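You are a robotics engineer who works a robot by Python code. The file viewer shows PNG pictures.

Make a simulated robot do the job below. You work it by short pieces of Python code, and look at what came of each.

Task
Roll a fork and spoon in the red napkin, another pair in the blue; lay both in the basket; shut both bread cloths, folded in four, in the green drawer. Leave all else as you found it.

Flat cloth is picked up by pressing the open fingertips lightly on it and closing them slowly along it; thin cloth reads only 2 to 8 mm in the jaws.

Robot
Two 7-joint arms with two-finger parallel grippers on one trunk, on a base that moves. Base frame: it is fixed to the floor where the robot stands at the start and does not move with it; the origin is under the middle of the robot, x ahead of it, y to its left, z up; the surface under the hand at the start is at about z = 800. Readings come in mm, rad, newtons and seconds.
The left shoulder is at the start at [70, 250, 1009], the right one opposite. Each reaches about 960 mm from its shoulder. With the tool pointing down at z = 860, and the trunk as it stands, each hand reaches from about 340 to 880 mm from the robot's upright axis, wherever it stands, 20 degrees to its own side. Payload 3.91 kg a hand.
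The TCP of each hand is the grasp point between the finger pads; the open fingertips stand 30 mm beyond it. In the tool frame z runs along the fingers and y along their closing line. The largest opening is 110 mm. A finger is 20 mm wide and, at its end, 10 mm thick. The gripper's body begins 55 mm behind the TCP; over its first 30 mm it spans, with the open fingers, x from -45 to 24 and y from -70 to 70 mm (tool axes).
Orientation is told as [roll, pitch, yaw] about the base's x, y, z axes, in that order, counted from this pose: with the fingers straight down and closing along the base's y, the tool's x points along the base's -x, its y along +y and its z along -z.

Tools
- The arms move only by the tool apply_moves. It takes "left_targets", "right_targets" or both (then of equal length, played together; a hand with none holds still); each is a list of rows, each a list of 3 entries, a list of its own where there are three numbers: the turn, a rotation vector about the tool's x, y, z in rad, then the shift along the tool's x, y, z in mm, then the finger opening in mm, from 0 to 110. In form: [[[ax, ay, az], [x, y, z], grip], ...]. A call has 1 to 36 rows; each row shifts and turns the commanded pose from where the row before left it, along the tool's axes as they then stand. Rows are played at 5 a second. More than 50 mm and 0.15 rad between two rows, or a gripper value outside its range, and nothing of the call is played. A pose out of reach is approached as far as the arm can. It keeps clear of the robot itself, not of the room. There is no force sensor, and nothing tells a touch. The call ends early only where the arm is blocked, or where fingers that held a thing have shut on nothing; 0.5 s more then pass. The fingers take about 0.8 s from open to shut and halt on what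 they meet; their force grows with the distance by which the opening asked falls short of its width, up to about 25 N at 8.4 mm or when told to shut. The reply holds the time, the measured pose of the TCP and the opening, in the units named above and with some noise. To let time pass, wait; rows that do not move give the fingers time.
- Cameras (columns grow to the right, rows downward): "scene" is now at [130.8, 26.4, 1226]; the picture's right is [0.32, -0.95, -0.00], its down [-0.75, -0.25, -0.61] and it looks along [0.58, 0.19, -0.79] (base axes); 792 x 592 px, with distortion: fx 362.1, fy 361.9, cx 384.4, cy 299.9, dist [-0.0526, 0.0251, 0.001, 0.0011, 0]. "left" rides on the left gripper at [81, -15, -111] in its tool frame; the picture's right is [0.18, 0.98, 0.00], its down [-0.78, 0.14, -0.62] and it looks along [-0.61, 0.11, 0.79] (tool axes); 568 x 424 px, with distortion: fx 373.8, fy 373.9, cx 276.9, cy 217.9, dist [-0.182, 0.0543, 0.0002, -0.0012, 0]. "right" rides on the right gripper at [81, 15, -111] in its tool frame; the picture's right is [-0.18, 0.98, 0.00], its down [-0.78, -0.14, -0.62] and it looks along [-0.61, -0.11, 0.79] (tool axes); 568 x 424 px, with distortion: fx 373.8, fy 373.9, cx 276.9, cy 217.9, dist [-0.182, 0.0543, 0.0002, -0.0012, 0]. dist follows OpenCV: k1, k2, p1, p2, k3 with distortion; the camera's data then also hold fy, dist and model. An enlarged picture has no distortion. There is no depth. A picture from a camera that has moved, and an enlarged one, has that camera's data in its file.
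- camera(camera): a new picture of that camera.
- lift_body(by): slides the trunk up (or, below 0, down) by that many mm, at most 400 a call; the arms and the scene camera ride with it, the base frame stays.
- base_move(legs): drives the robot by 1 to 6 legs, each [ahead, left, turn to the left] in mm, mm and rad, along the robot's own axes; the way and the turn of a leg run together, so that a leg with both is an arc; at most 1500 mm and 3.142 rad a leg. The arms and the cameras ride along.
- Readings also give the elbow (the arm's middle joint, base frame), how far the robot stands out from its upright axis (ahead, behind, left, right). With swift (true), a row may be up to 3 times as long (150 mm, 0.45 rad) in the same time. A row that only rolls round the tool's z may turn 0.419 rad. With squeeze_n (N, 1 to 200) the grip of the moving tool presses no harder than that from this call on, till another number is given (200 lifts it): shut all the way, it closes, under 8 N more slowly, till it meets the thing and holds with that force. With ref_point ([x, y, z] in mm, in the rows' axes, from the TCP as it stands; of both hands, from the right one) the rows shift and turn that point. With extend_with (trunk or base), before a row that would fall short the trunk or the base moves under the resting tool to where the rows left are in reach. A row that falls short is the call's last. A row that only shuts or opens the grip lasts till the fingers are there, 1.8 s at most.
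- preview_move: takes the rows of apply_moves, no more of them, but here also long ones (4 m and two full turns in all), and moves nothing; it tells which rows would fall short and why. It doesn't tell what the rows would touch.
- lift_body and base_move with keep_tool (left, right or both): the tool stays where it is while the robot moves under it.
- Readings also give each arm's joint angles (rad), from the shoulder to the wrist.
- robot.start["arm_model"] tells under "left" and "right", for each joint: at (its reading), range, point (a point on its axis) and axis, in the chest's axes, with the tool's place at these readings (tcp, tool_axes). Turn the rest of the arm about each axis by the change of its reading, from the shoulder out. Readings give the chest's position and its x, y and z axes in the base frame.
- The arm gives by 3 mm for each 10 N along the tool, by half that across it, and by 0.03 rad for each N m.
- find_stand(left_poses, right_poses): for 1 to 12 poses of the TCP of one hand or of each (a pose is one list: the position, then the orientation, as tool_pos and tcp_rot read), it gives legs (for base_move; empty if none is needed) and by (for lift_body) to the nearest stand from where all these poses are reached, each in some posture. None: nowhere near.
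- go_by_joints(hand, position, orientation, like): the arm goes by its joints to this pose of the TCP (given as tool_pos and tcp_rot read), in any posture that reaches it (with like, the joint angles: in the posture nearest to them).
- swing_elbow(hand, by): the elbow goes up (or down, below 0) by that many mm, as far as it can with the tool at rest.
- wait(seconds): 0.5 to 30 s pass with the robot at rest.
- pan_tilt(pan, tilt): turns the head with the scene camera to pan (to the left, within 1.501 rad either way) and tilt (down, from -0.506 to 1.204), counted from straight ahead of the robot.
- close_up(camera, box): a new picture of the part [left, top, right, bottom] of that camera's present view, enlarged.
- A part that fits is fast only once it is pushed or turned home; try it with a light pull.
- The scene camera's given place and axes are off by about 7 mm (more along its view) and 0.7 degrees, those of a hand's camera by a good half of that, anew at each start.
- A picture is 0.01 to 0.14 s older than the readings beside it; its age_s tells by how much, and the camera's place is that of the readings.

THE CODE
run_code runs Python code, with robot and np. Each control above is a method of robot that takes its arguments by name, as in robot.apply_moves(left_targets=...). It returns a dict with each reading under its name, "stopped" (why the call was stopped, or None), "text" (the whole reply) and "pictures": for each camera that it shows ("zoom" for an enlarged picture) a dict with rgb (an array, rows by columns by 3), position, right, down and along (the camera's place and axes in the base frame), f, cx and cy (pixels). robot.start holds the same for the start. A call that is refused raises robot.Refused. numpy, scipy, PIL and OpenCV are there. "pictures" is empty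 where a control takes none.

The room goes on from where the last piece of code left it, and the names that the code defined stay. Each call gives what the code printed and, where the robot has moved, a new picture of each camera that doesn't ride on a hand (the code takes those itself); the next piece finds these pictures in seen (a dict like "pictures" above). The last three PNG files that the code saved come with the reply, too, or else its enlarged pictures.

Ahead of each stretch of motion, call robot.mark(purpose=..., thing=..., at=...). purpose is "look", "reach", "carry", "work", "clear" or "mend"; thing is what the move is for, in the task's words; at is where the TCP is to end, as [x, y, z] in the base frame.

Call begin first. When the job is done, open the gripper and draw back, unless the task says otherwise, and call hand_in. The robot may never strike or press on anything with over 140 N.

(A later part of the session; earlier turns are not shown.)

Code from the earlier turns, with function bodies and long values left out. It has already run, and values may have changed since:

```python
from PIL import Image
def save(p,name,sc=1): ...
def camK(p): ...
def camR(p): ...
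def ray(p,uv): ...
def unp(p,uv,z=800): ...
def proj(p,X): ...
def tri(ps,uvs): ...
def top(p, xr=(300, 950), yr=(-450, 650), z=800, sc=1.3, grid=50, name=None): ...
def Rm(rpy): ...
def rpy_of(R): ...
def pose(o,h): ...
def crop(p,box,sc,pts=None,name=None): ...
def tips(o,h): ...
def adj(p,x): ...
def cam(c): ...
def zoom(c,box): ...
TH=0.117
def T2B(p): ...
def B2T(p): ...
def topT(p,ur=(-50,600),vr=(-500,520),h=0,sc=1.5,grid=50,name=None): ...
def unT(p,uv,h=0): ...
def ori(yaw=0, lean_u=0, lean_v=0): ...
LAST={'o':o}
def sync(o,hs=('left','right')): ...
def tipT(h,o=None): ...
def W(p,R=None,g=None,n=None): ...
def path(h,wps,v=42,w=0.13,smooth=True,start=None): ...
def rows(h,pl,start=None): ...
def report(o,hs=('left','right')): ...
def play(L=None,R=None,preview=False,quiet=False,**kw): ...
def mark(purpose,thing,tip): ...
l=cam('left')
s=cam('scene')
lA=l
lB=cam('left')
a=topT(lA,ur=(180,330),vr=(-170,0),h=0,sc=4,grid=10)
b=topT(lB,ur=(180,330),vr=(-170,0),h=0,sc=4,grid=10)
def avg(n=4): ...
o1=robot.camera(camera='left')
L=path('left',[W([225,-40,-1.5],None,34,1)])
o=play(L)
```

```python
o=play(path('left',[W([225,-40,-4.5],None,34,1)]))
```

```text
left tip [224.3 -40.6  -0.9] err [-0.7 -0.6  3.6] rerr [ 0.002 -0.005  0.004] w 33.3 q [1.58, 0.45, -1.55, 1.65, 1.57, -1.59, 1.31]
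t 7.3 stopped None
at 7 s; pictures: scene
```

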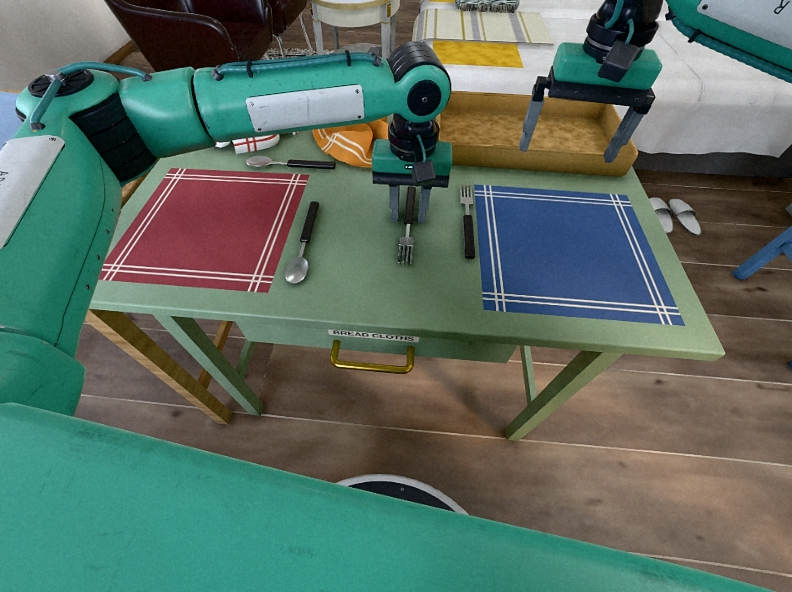

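```python
o=play(path('left',[W([225,-40,0.8],None,30,1),W(None,None,0,1),W(None,None,0,1)]),squeeze_n=20)
assert o['left_width']>8
mark('carry','fork',[123,286,4])
L=path('left',[W([222,-30,30],ori(-4),0,2),W([130,260,36],ori(-84),0,11),W([123,286,16],ori(-90),0,2)])
R=path('right',[W(None,None,None,4),W([220,-138,40],ori(0),36,9)])
play(L,R)
l=cam('left');r=cam('right')
a=topT(l,ur=(20,230),vr=(150,420),h=0,sc=3,grid=10);b=topT(r,ur=(140,350),vr=(-250,-20),h=9,sc=3,grid=10)
Image.fromarray(np.hstack([a,b])).save('a.png')
```

```text
left tip [224.4 -41.1   1.9] err [-0.6 -1.1  1.1] rerr [ 0.    -0.002 -0.001] w 15.0 q [1.59, 0.45, -1.55, 1.65, 1.58, -1.6, 1.31]
t 8.7 stopped None
left tip [122.  284.6  17.2] err [-1.  -1.4  1.2] rerr [ 0.001 -0.005 -0.   ] w 15.0 q [1.55, 1.33, -1.45, 2.14, 1.61, -1.65, -0.64]
right tip [ 218.8 -138.5   41.1] err [-1.2 -0.5  1.1] rerr [ 0.004 -0.001 -0.004] w 35.8 q [1.69, 0.35, -1.59, 1.56, -1.46, 1.58, -2.05]
t 12.8 stopped None
at 13 s; pictures: scene, a.png
```

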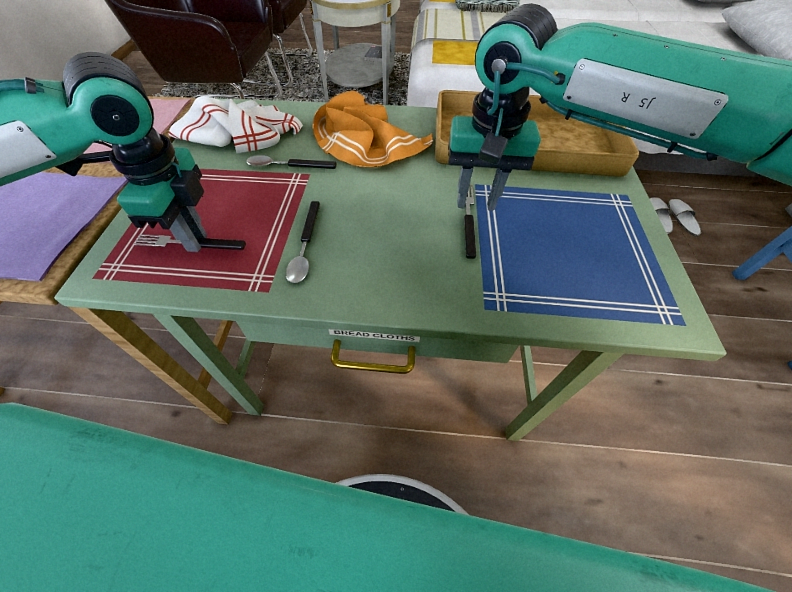

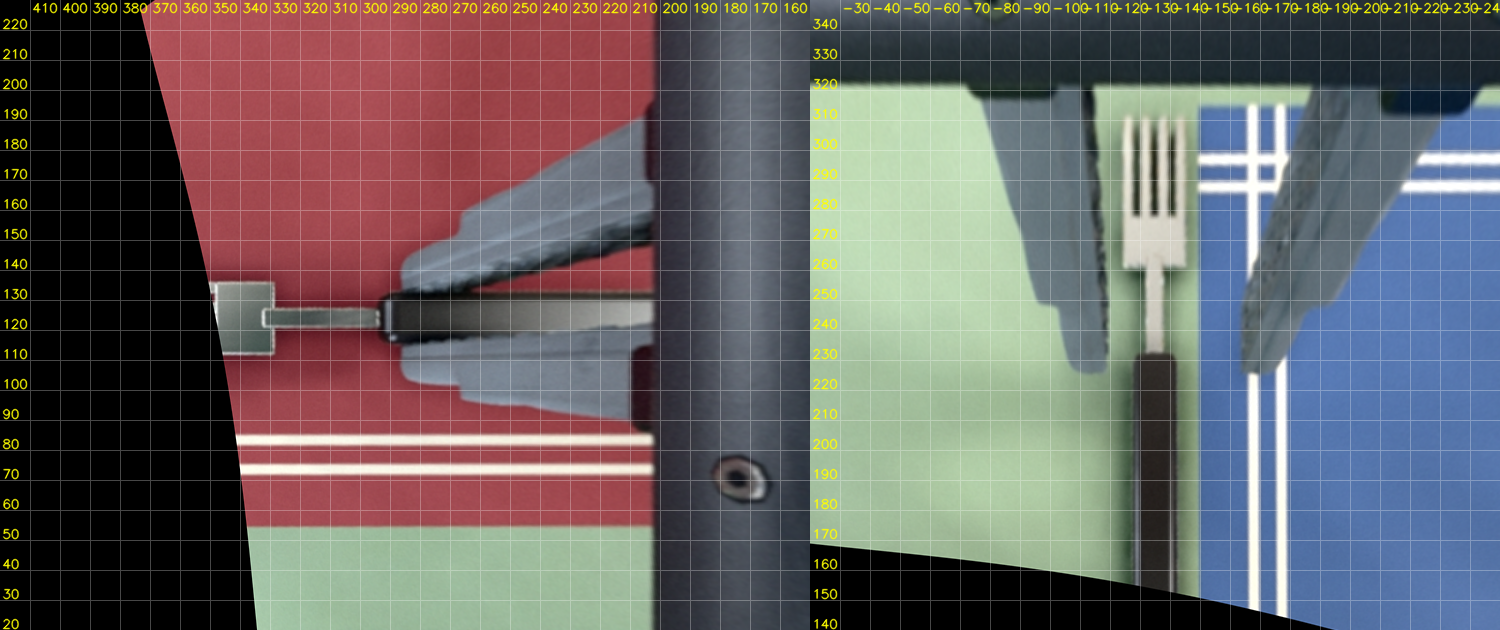

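```python
mark('carry','fork',[131,286,3])
L=path('left',[W([131,286,3],None,0,2),W(None,None,0,1)])
R=path('right',[W([219,-135,14],None,32,1),W([219,-134.5,2],None,30,2)])
play(L,R)
r=cam('right');save(r,'b.png',2)
mark('reach','spoon',[356,192,2])
L=path('left',[W(None,None,30,2),W([135,284,32],None,34,2),W([356,192,40],None,38,6)])
play(L)
l=cam('left')
a=topT(l,ur=(280,450),vr=(60,320),h=9,sc=4,grid=10,name='a.png')
```

```text
left tip [130.  284.6   4. ] err [-1.  -1.4  1. ] rerr [ 0.    -0.002 -0.   ] w 15.0 q [1.56, 1.32, -1.5, 2.12, 1.59, -1.62, -0.65]
right tip [ 218.3 -135.2    2.7] err [-0.7 -0.7  0.7] rerr [ 0.002 -0.001 -0.004] w 31.0 q [1.65, 0.34, -1.64, 1.57, -1.5, 1.53, -2.04]
t 13.9 stopped None
left tip [354.8 190.5  41.5] err [-1.2 -1.5  1.5] rerr [0.002 0.    0.002] w 37.1 q [1.62, 0.74, -1.5, 1.33, 1.57, -1.68, -0.86]
t 16.6 stopped None
at 17 s; pictures: scene, b.png, a.png
```

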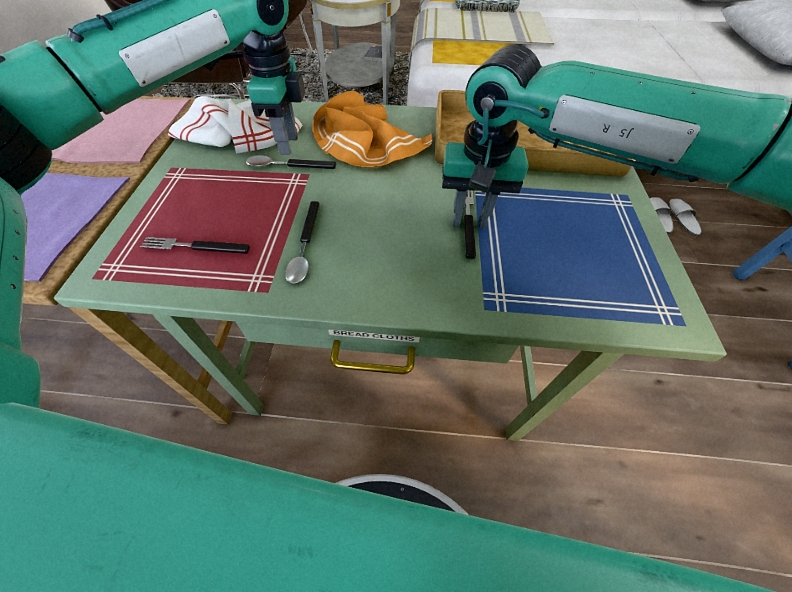

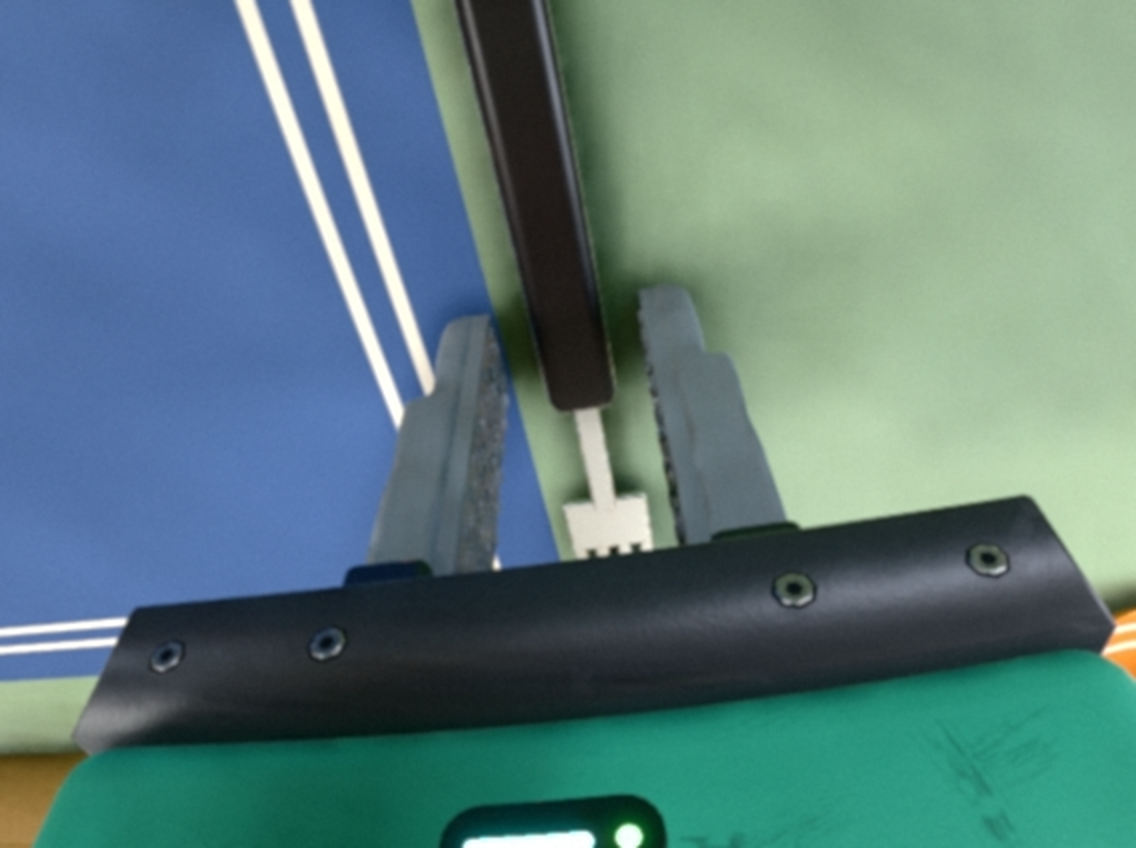

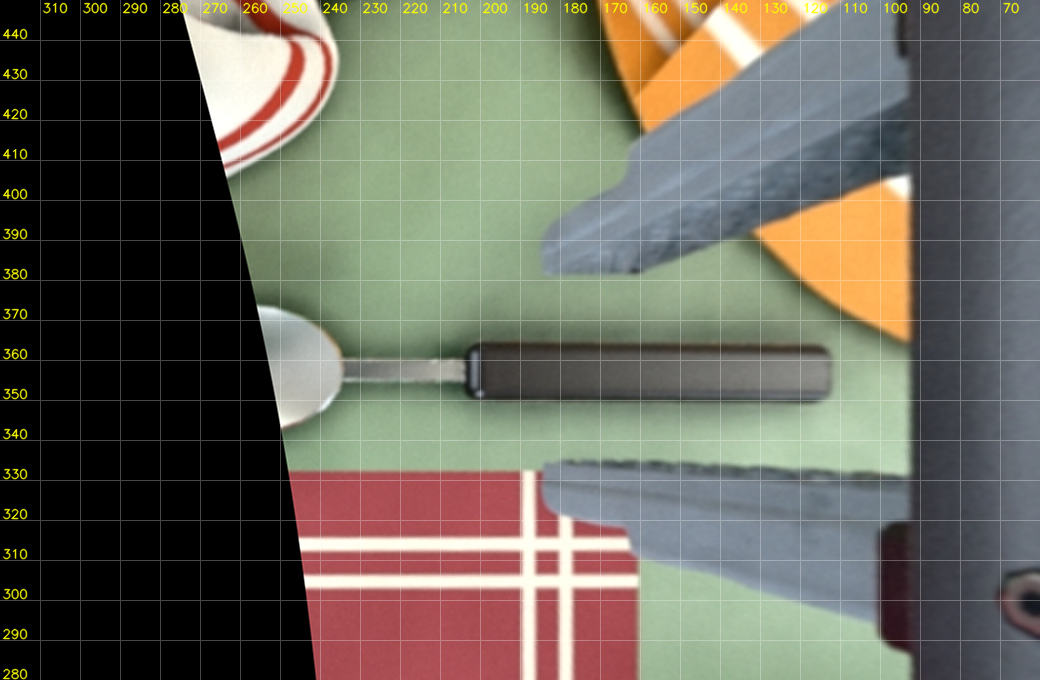

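```python
mark('reach','spoon',[358,187,2])
L=path('left',[W([358,187.5,14],None,32,2),W([358,187.5,1.5],None,30,2)])
play(L)
o=play(path('left',[W(None,None,0,1)]),path('right',[W(None,None,0,1)]))
assert o['left_width']>8 and o['right_width']>8
mark('carry','spoon and fork',[131,278,15])
L=path('left',[W([352,190,32],None,0,3),W([145,272,40],None,0,8),W([131,278,30],None,0,3)])
R=path('right',[W([216,-142,26],ori(-8),0,2),W([128,-272,30],ori(-80),0,10),W([121,-284,16],ori(-90),0,2)])
play(L,R)
l=cam('left');r=cam('right')
a=topT(l,ur=(20,230),vr=(170,400),h=12,sc=3,grid=10);b=topT(r,ur=(20,230),vr=(-400,-140),h=0,sc=3,grid=10)
Image.fromarray(np.hstack([a,b])).save('a.png')
save(zoom('scene',[110,170,290,300]),'b.png',1.5)
```

```text
left tip [357.3 186.4   3.1] err [-0.7 -1.1  1.6] rerr [ 0.  0. -0.] w 29.1 q [1.56, 0.73, -1.5, 1.32, 1.54, -1.62, -0.86]
t 17.9 stopped None
left tip [356.5 186.3   2.8] err [-1.5 -1.2  1.3] rerr [-0.002 -0.002 -0.   ] w 15.0 q [1.56, 0.73, -1.5, 1.33, 1.54, -1.62, -0.86]
right tip [ 218.4 -134.9    2.8] err [-0.6 -0.4  0.8] rerr [ 0.002  0.    -0.004] w 15.0 q [1.65, 0.34, -1.64, 1.57, -1.5, 1.53, -2.04]
t 18.9 stopped None
left tip [129.5 276.4  31. ] err [-1.5 -1.6  1. ] rerr [ 0.003  0.    -0.   ] w 15.0 q [1.56, 1.29, -1.44, 2.11, 1.63, -1.68, -0.63]
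right tip [ 120.  -285.    16.5] err [-1.  -1.   0.5] rerr [-0.002  0.002  0.002] w 15.0 q [1.72, 0.79, -1.68, 1.98, -1.48, 1.53, -0.5]
t 22.2 stopped None
at 22 s; pictures: scene, a.png, b.png
```

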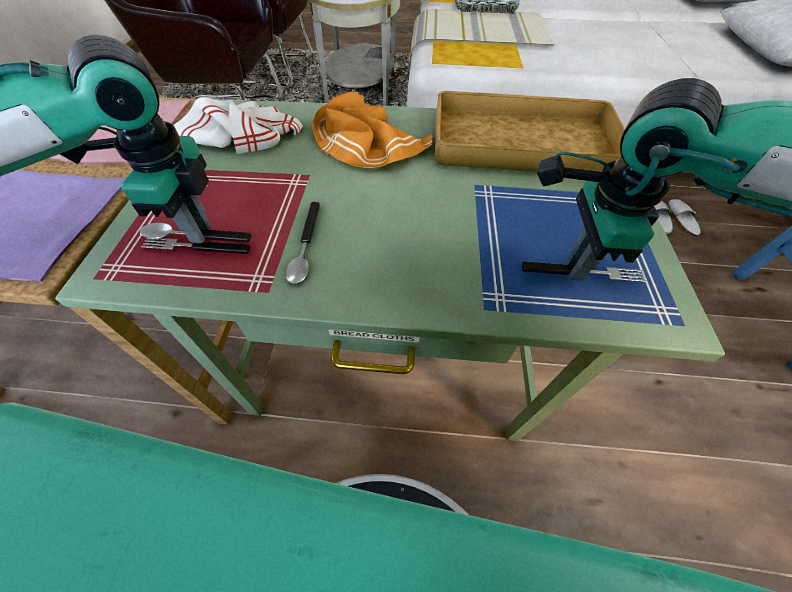

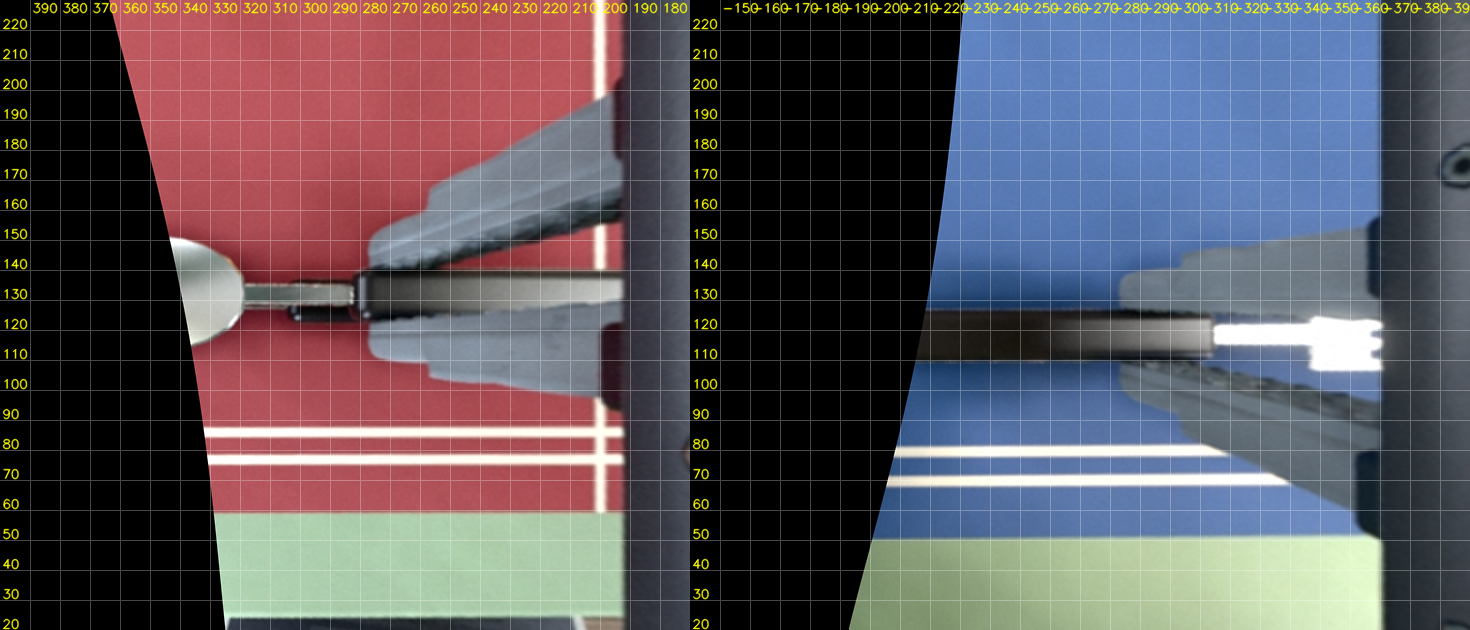

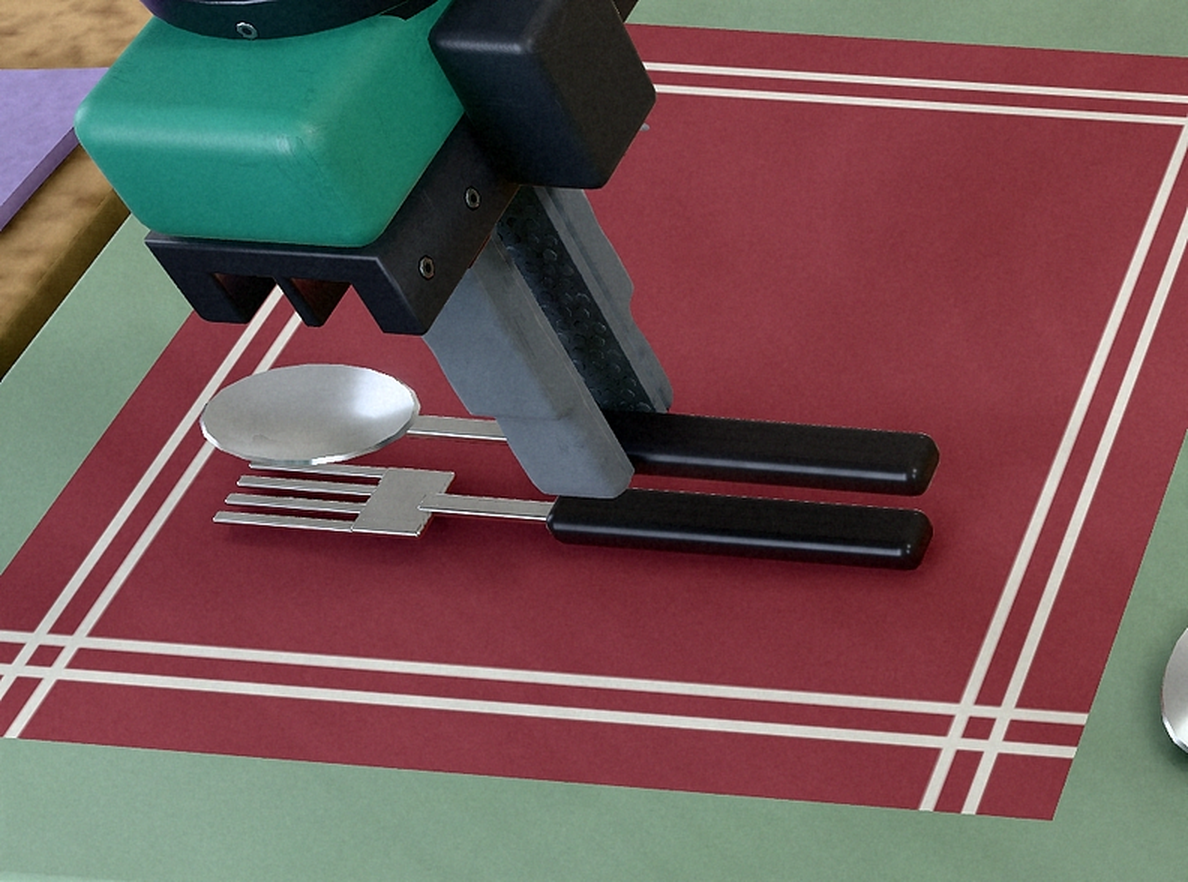

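```python
save(zoom('scene',[170,75,310,175]),'a.png',2)
save(zoom('scene',[305,80,440,180]),'b.png',2)
```

```text
at 22 s; pictures: a.png, b.png
```

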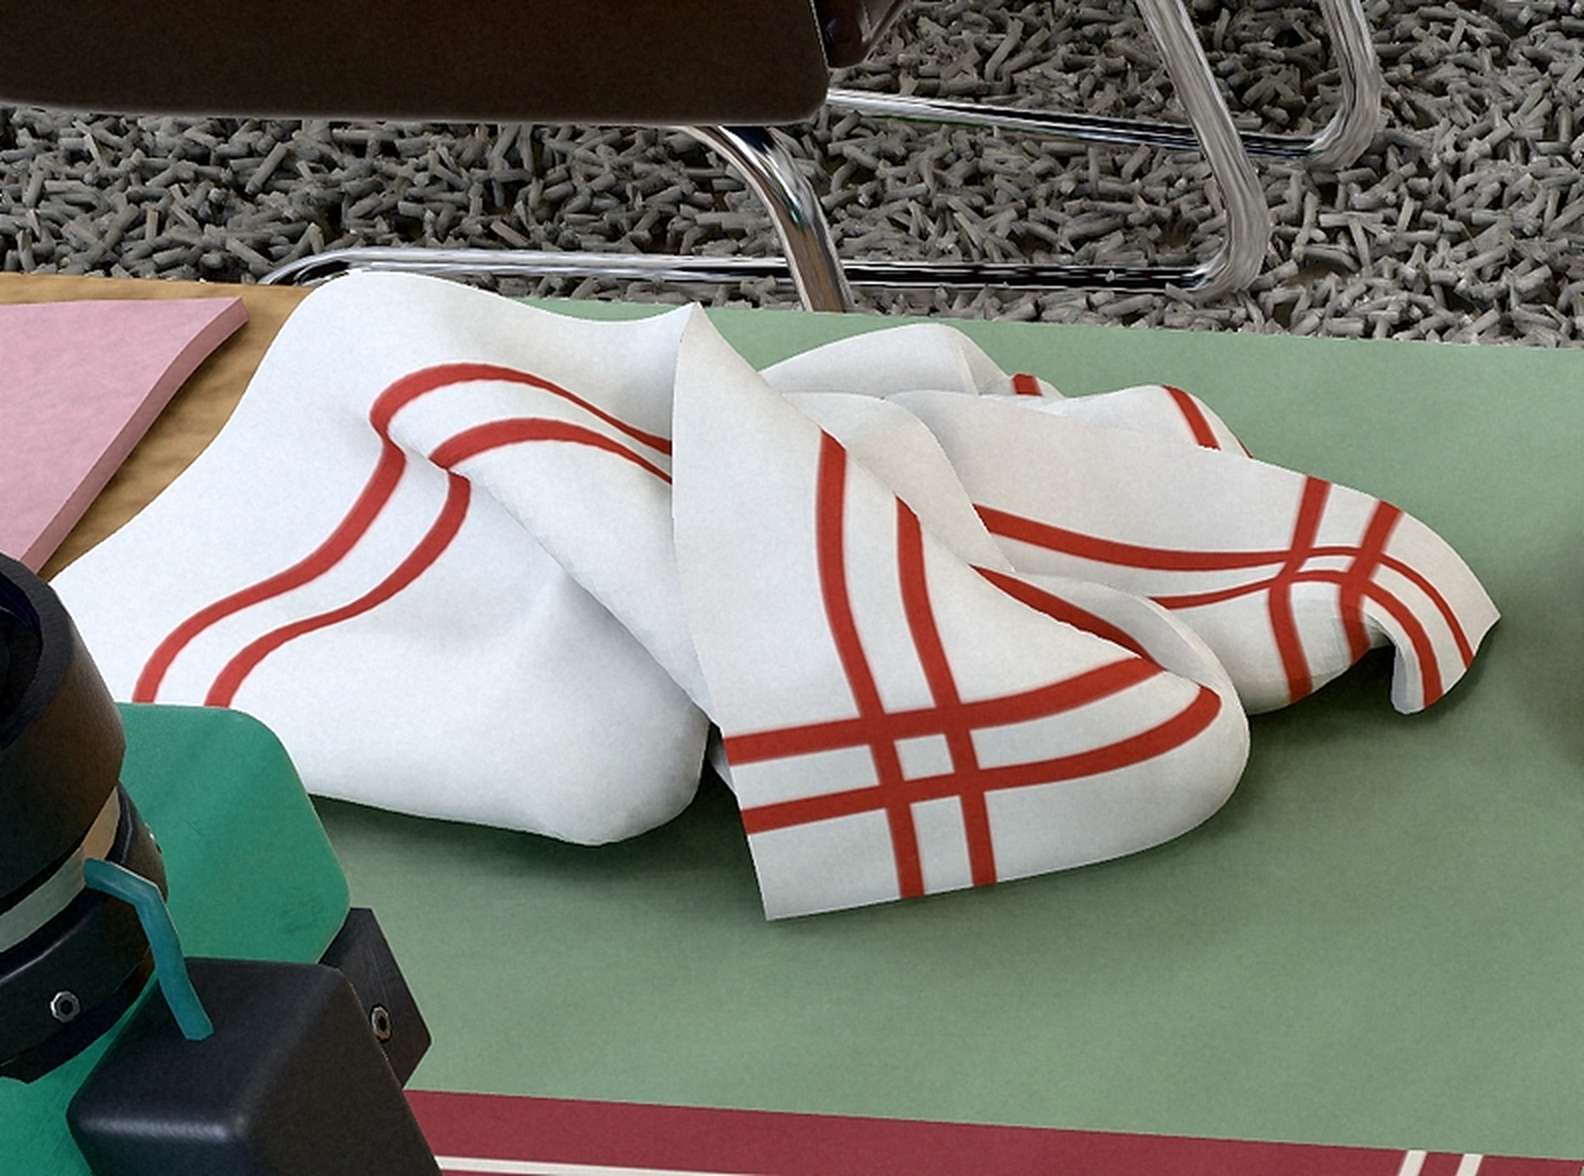

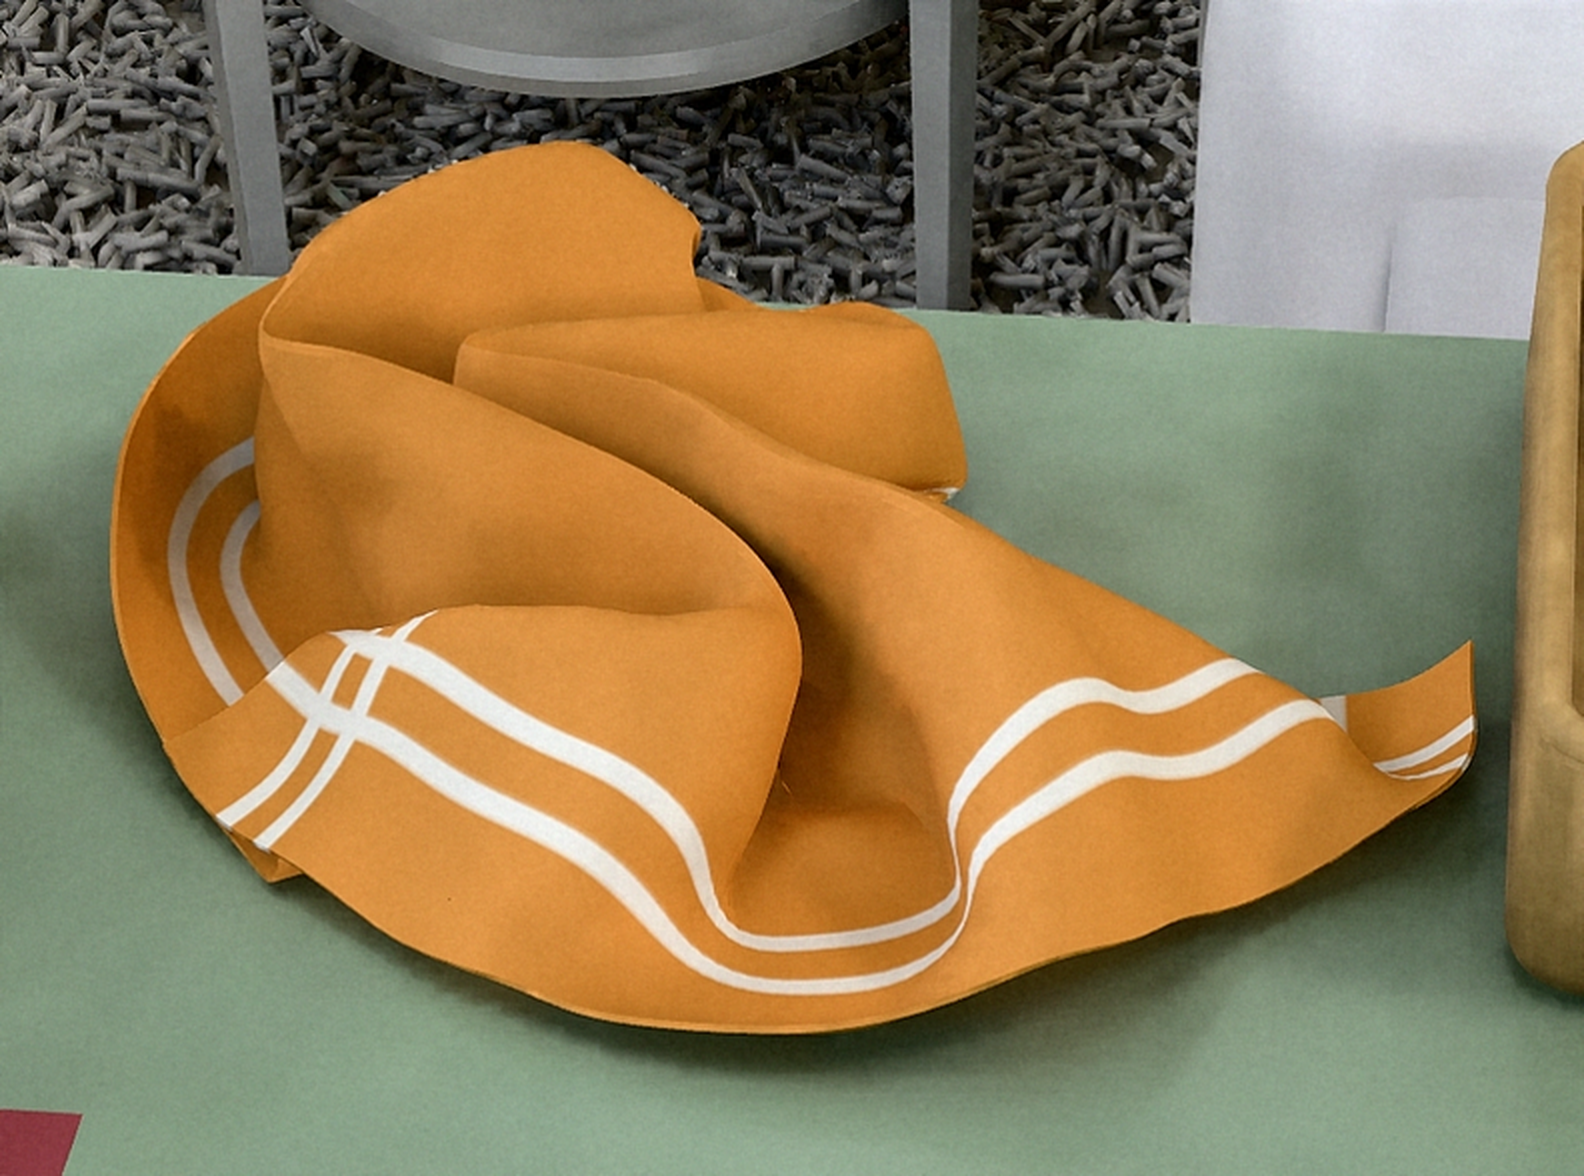

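```python
mark('carry','spoon and fork',[131,278,15])
L=path('left',[W([131.3,278,19],None,0,1),W([131.3,278,14.5],None,0,2)])
R=path('right',[W([137,-284,8],None,0,1),W([139,-284,2.8],None,0,2)])
play(L,R)
save(zoom('scene',[120,190,270,290]),'b.png',1.5)
```

```text
left tip [130.4 276.3  15.9] err [-0.9 -1.7  1.4] rerr [ 0.001 -0.002 -0.   ] w 15.0 q [1.53, 1.29, -1.45, 2.12, 1.6, -1.65, -0.63]
right tip [ 137.2 -284.5    3.6] err [-1.8 -0.5  0.8] rerr [0.    0.    0.004] w 15.0 q [1.7, 0.77, -1.69, 1.93, -1.5, 1.51, -0.53]
t 23.3 stopped None
at 23 s; pictures: scene, b.png
```

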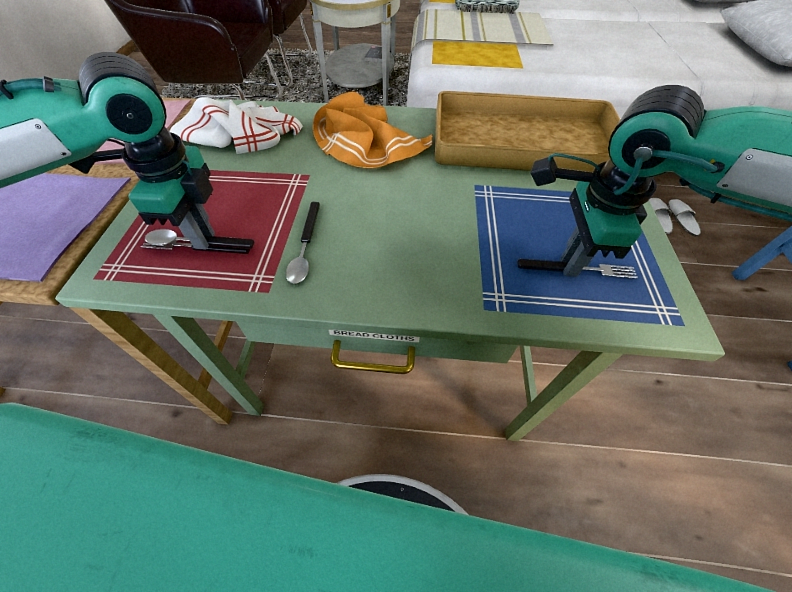

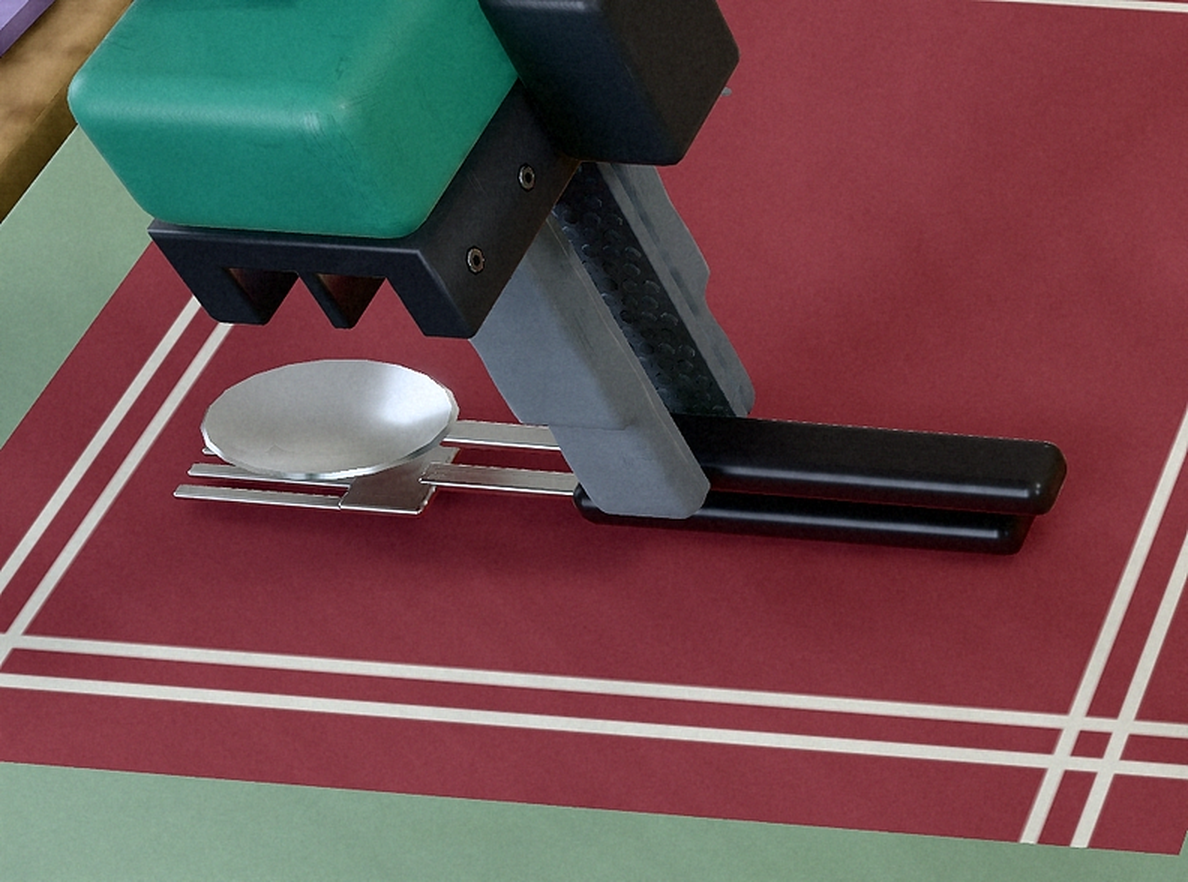

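```python
L=path('left',[W([131.3,278,12],None,0,1),W(None,None,0,1),W(None,None,30,2)])
R=path('right',[W(None,None,0,2),W(None,None,30,2)])
play(L,R,quiet=True)
mark('reach','spoon',[160,126,2])
L=path('left',[W([131,278,45],None,34,2),W([85,405,60],None,44,6)])
R=path('right',[W([140,-280,35],ori(-94),34,2),W([160,126,40],ori(-177.5),38,12)])
play(L,R,preview=True)
play(L,R)
r=cam('right')
a=topT(r,ur=(60,260),vr=(20,240),h=9,sc=4,grid=10,name='a.png')
save(zoom('scene',[120,190,270,290]),'b.png',1.5)
```

```text
14 rows {'left': (np.float64(37.3), np.float64(0.0)), 'right': (np.float64(44.0), np.float64(0.121))} every row is in reach
left tip [ 84.2 403.3  61.3] err [-0.8 -1.7  1.3] rerr [-0.001 -0.005 -0.   ] w 44.2 q [1.61, 1.61, -1.4, 2.1, 1.68, -1.75, -0.95]
right tip [158.7 125.3  40.9] err [-1.3 -0.7  0.9] rerr [-0.002  0.002 -0.   ] w 36.5 q [1.78, -0.23, -1.68, 1.24, -1.33, 1.49, 1.29]
t 27.9 stopped None
at 28 s; pictures: scene, a.png, b.png
```

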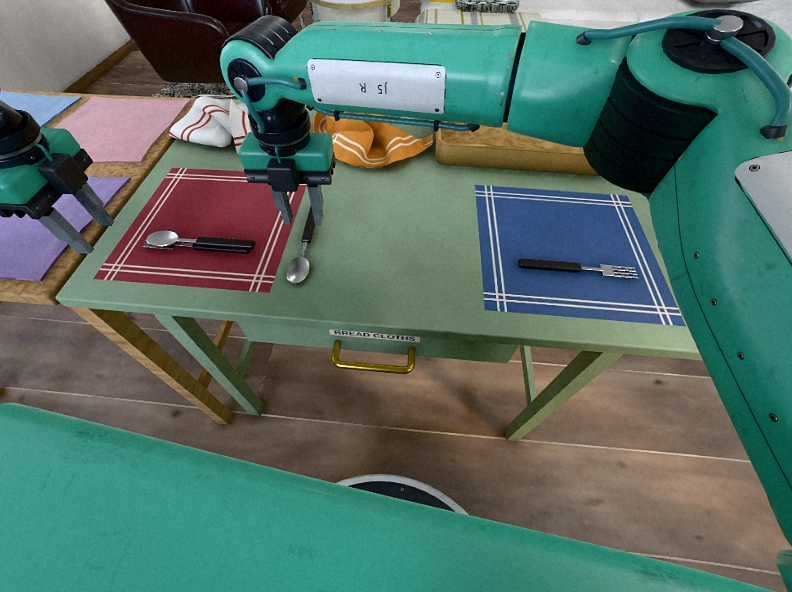

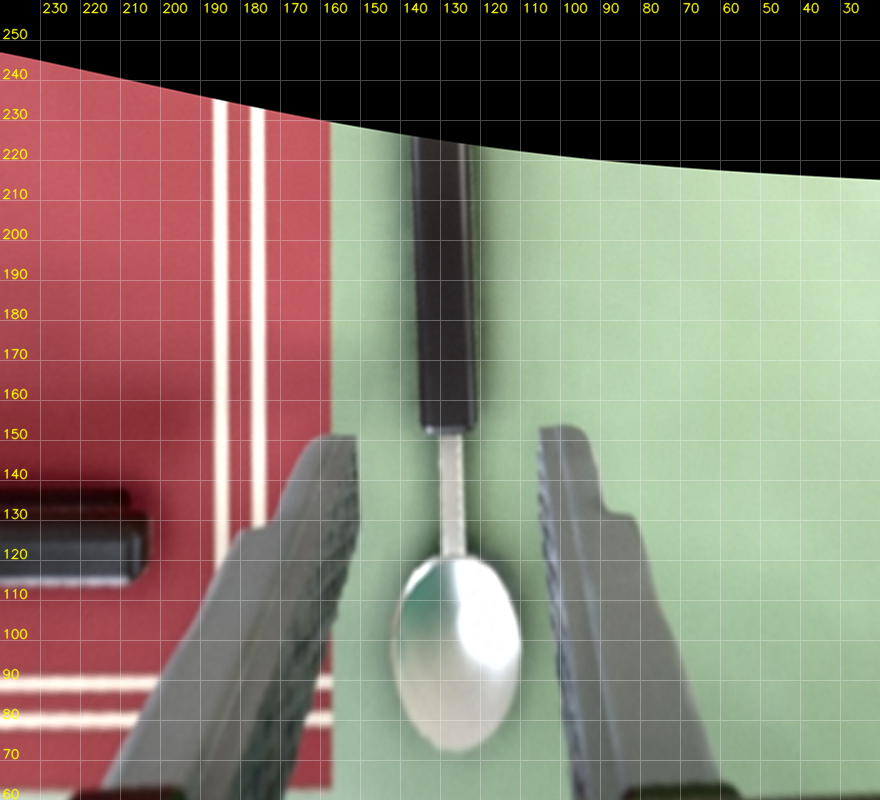

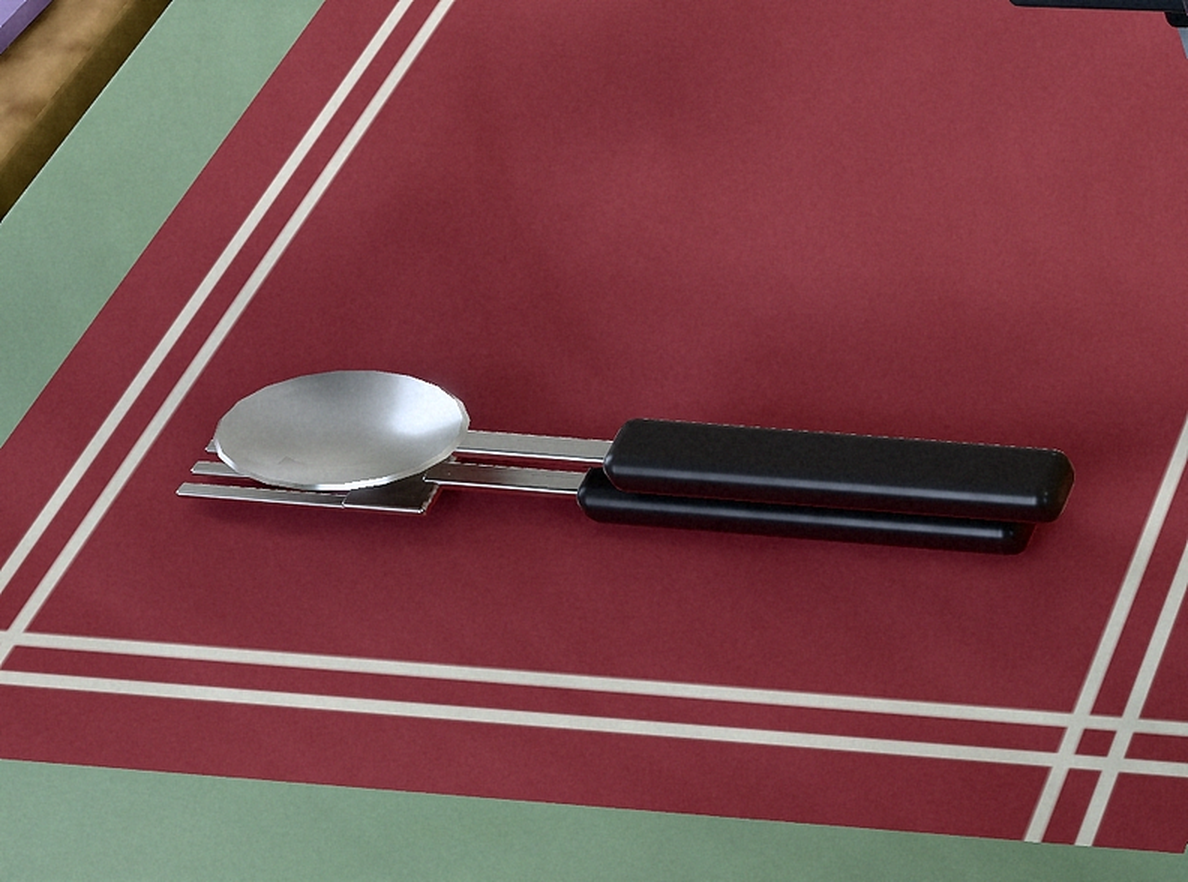

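```python
mark('reach','spoon',[168,129,2])
o=play(R=path('right',[W([168.3,129.2,14],ori(-178.2),32,2),W([168.3,129.2,2],None,30,2),W(None,None,0,1)]))
assert o['right_width']>8
mark('carry','spoon',[139,-278,13])
play(R=path('right',[W([167,120,30],ori(-174),0,2),W([141,-262,40],ori(-94),0,11),W([139,-278,24],ori(-90),0,2)]))
r=cam('right')
a=topT(r,ur=(40,230),vr=(-400,-160),h=10,sc=4,grid=10,name='a.png')
save(zoom('scene',[500,215,650,315]),'b.png',1.5)
```

```text
right tip [166.7 128.6   3. ] err [-1.6 -0.6  1. ] rerr [-0.003 -0.003  0.003] w 15.0 q [1.73, -0.25, -1.72, 1.21, -1.36, 1.45, 1.29]
t 29.4 stopped None
right tip [ 136.5 -278.7   24.9] err [-2.5 -0.7  0.9] rerr [-0.002 -0.    -0.003] w 15.0 q [1.73, 0.75, -1.68, 1.93, -1.46, 1.53, -0.52]
t 32.9 stopped None
at 33 s; pictures: scene, a.png, b.png
```

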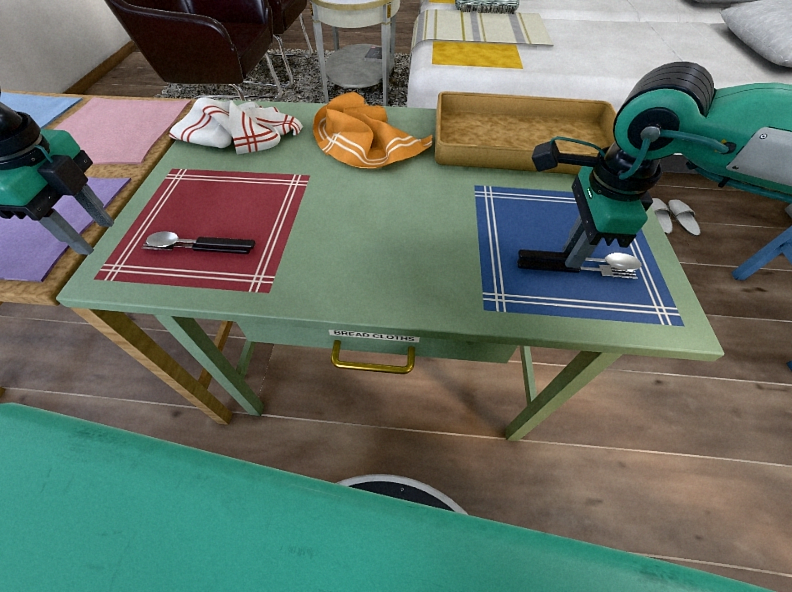

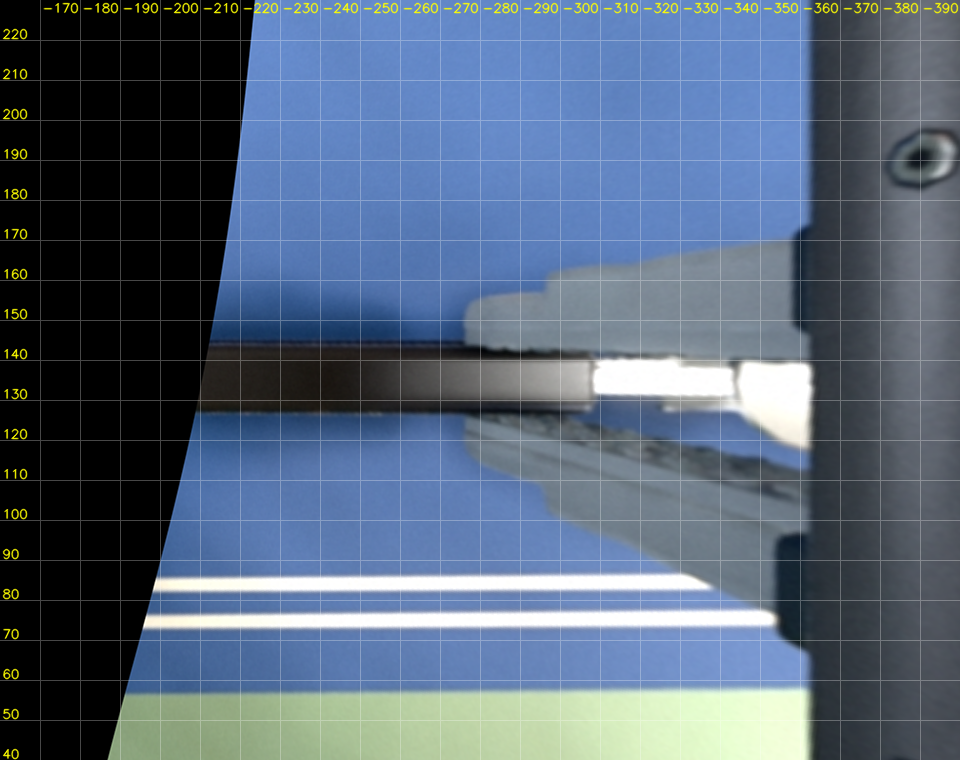

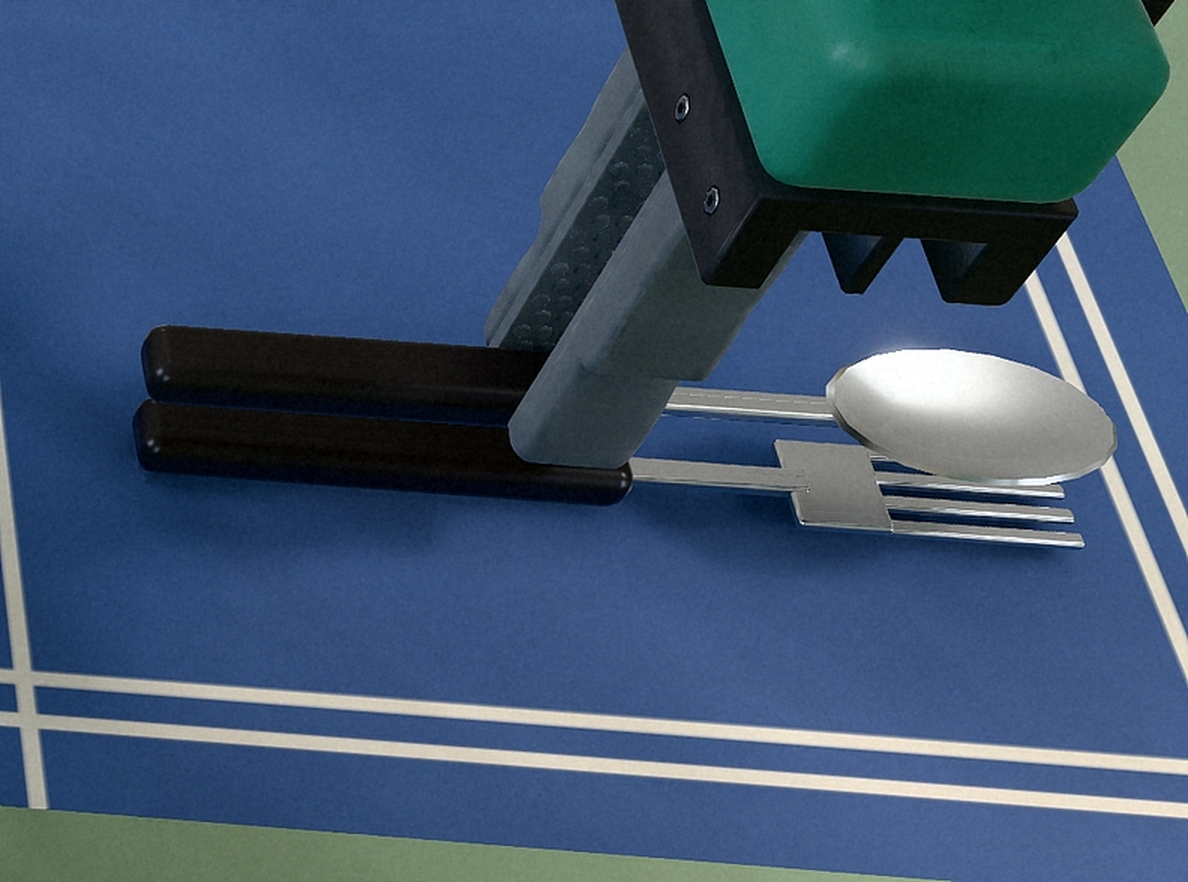

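```python
play(R=path('right',[W([139.4,-278,16],None,0,1),W([139.4,-278,11.8],None,0,2),W(None,None,0,1),W(None,None,30,2)]))
mark('reach','red napkin',[85,187,60])
play(R=path('right',[W([139,-278,42],None,34,2),W([100,-215,62],ori(-96),44,3)]))
def baseT(o=None):
    x,y,a=(o or LAST['o'])['robot x, y, heading'];p=B2T([x,y,0]);return p[0],p[1],a-TH
def drive(u,v,a=0,**kw):
    u0,v0,a0=baseT();da=a-a0
    d=np.array([u-u0,v-v0]);m=a0+da/2
    k=1 if abs(da)<1e-4 else (da/2)/np.sin(da/2)
    leg=[float(k*(np.cos(m)*d[0]+np.sin(m)*d[1])),float(k*(-np.sin(m)*d[0]+np.cos(m)*d[1])),float(da)]
    o=robot.base_move(legs=[leg],**kw);LAST['o']=o;sync(o)
    print('leg',np.round(leg,3),'->',np.round(baseT(),3),o['stopped']);report(o);return o
o=drive(-400,296,0,keep_tool='left')
o=robot.pan_tilt(pan=0,tilt=0.9)
s=cam('scene');topT(s,ur=(-50,620),vr=(-300,700),name='a.png')
```

```text
right tip [ 137.8 -278.4   12.3] err [-1.6 -0.4  0.5] rerr [ 0.004  0.002 -0.003] w 30.4 q [1.71, 0.75, -1.68, 1.92, -1.48, 1.52, -0.52]
t 34.5 stopped None
right tip [  98.1 -215.4   62.6] err [-1.9 -0.4  0.6] rerr [-0.     0.002 -0.001] w 44.2 q [1.81, 0.65, -1.64, 2.01, -1.37, 1.56, -0.23]
t 35.9 stopped None
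leg [-3.92600e+01  3.36731e+02  1.10000e-01] -> [-3.98005e+02  2.95682e+02 -1.30000e-02] None
left tip [ 84.3 399.3  61.3] err [0. 0. 0.] rerr [0. 0. 0.] w 44.2 q [1.66, 0.63, -1.47, 2.05, 1.7, -1.68, -0.13]
right tip [ 96.4 171.2  62.5] err [0. 0. 0.] rerr [0. 0. 0.] w 44.2 q [1.81, 0.65, -1.64, 2.01, -1.37, 1.56, -0.23]
t 43.2 stopped None
at 44 s; pictures: scene, a.png
```

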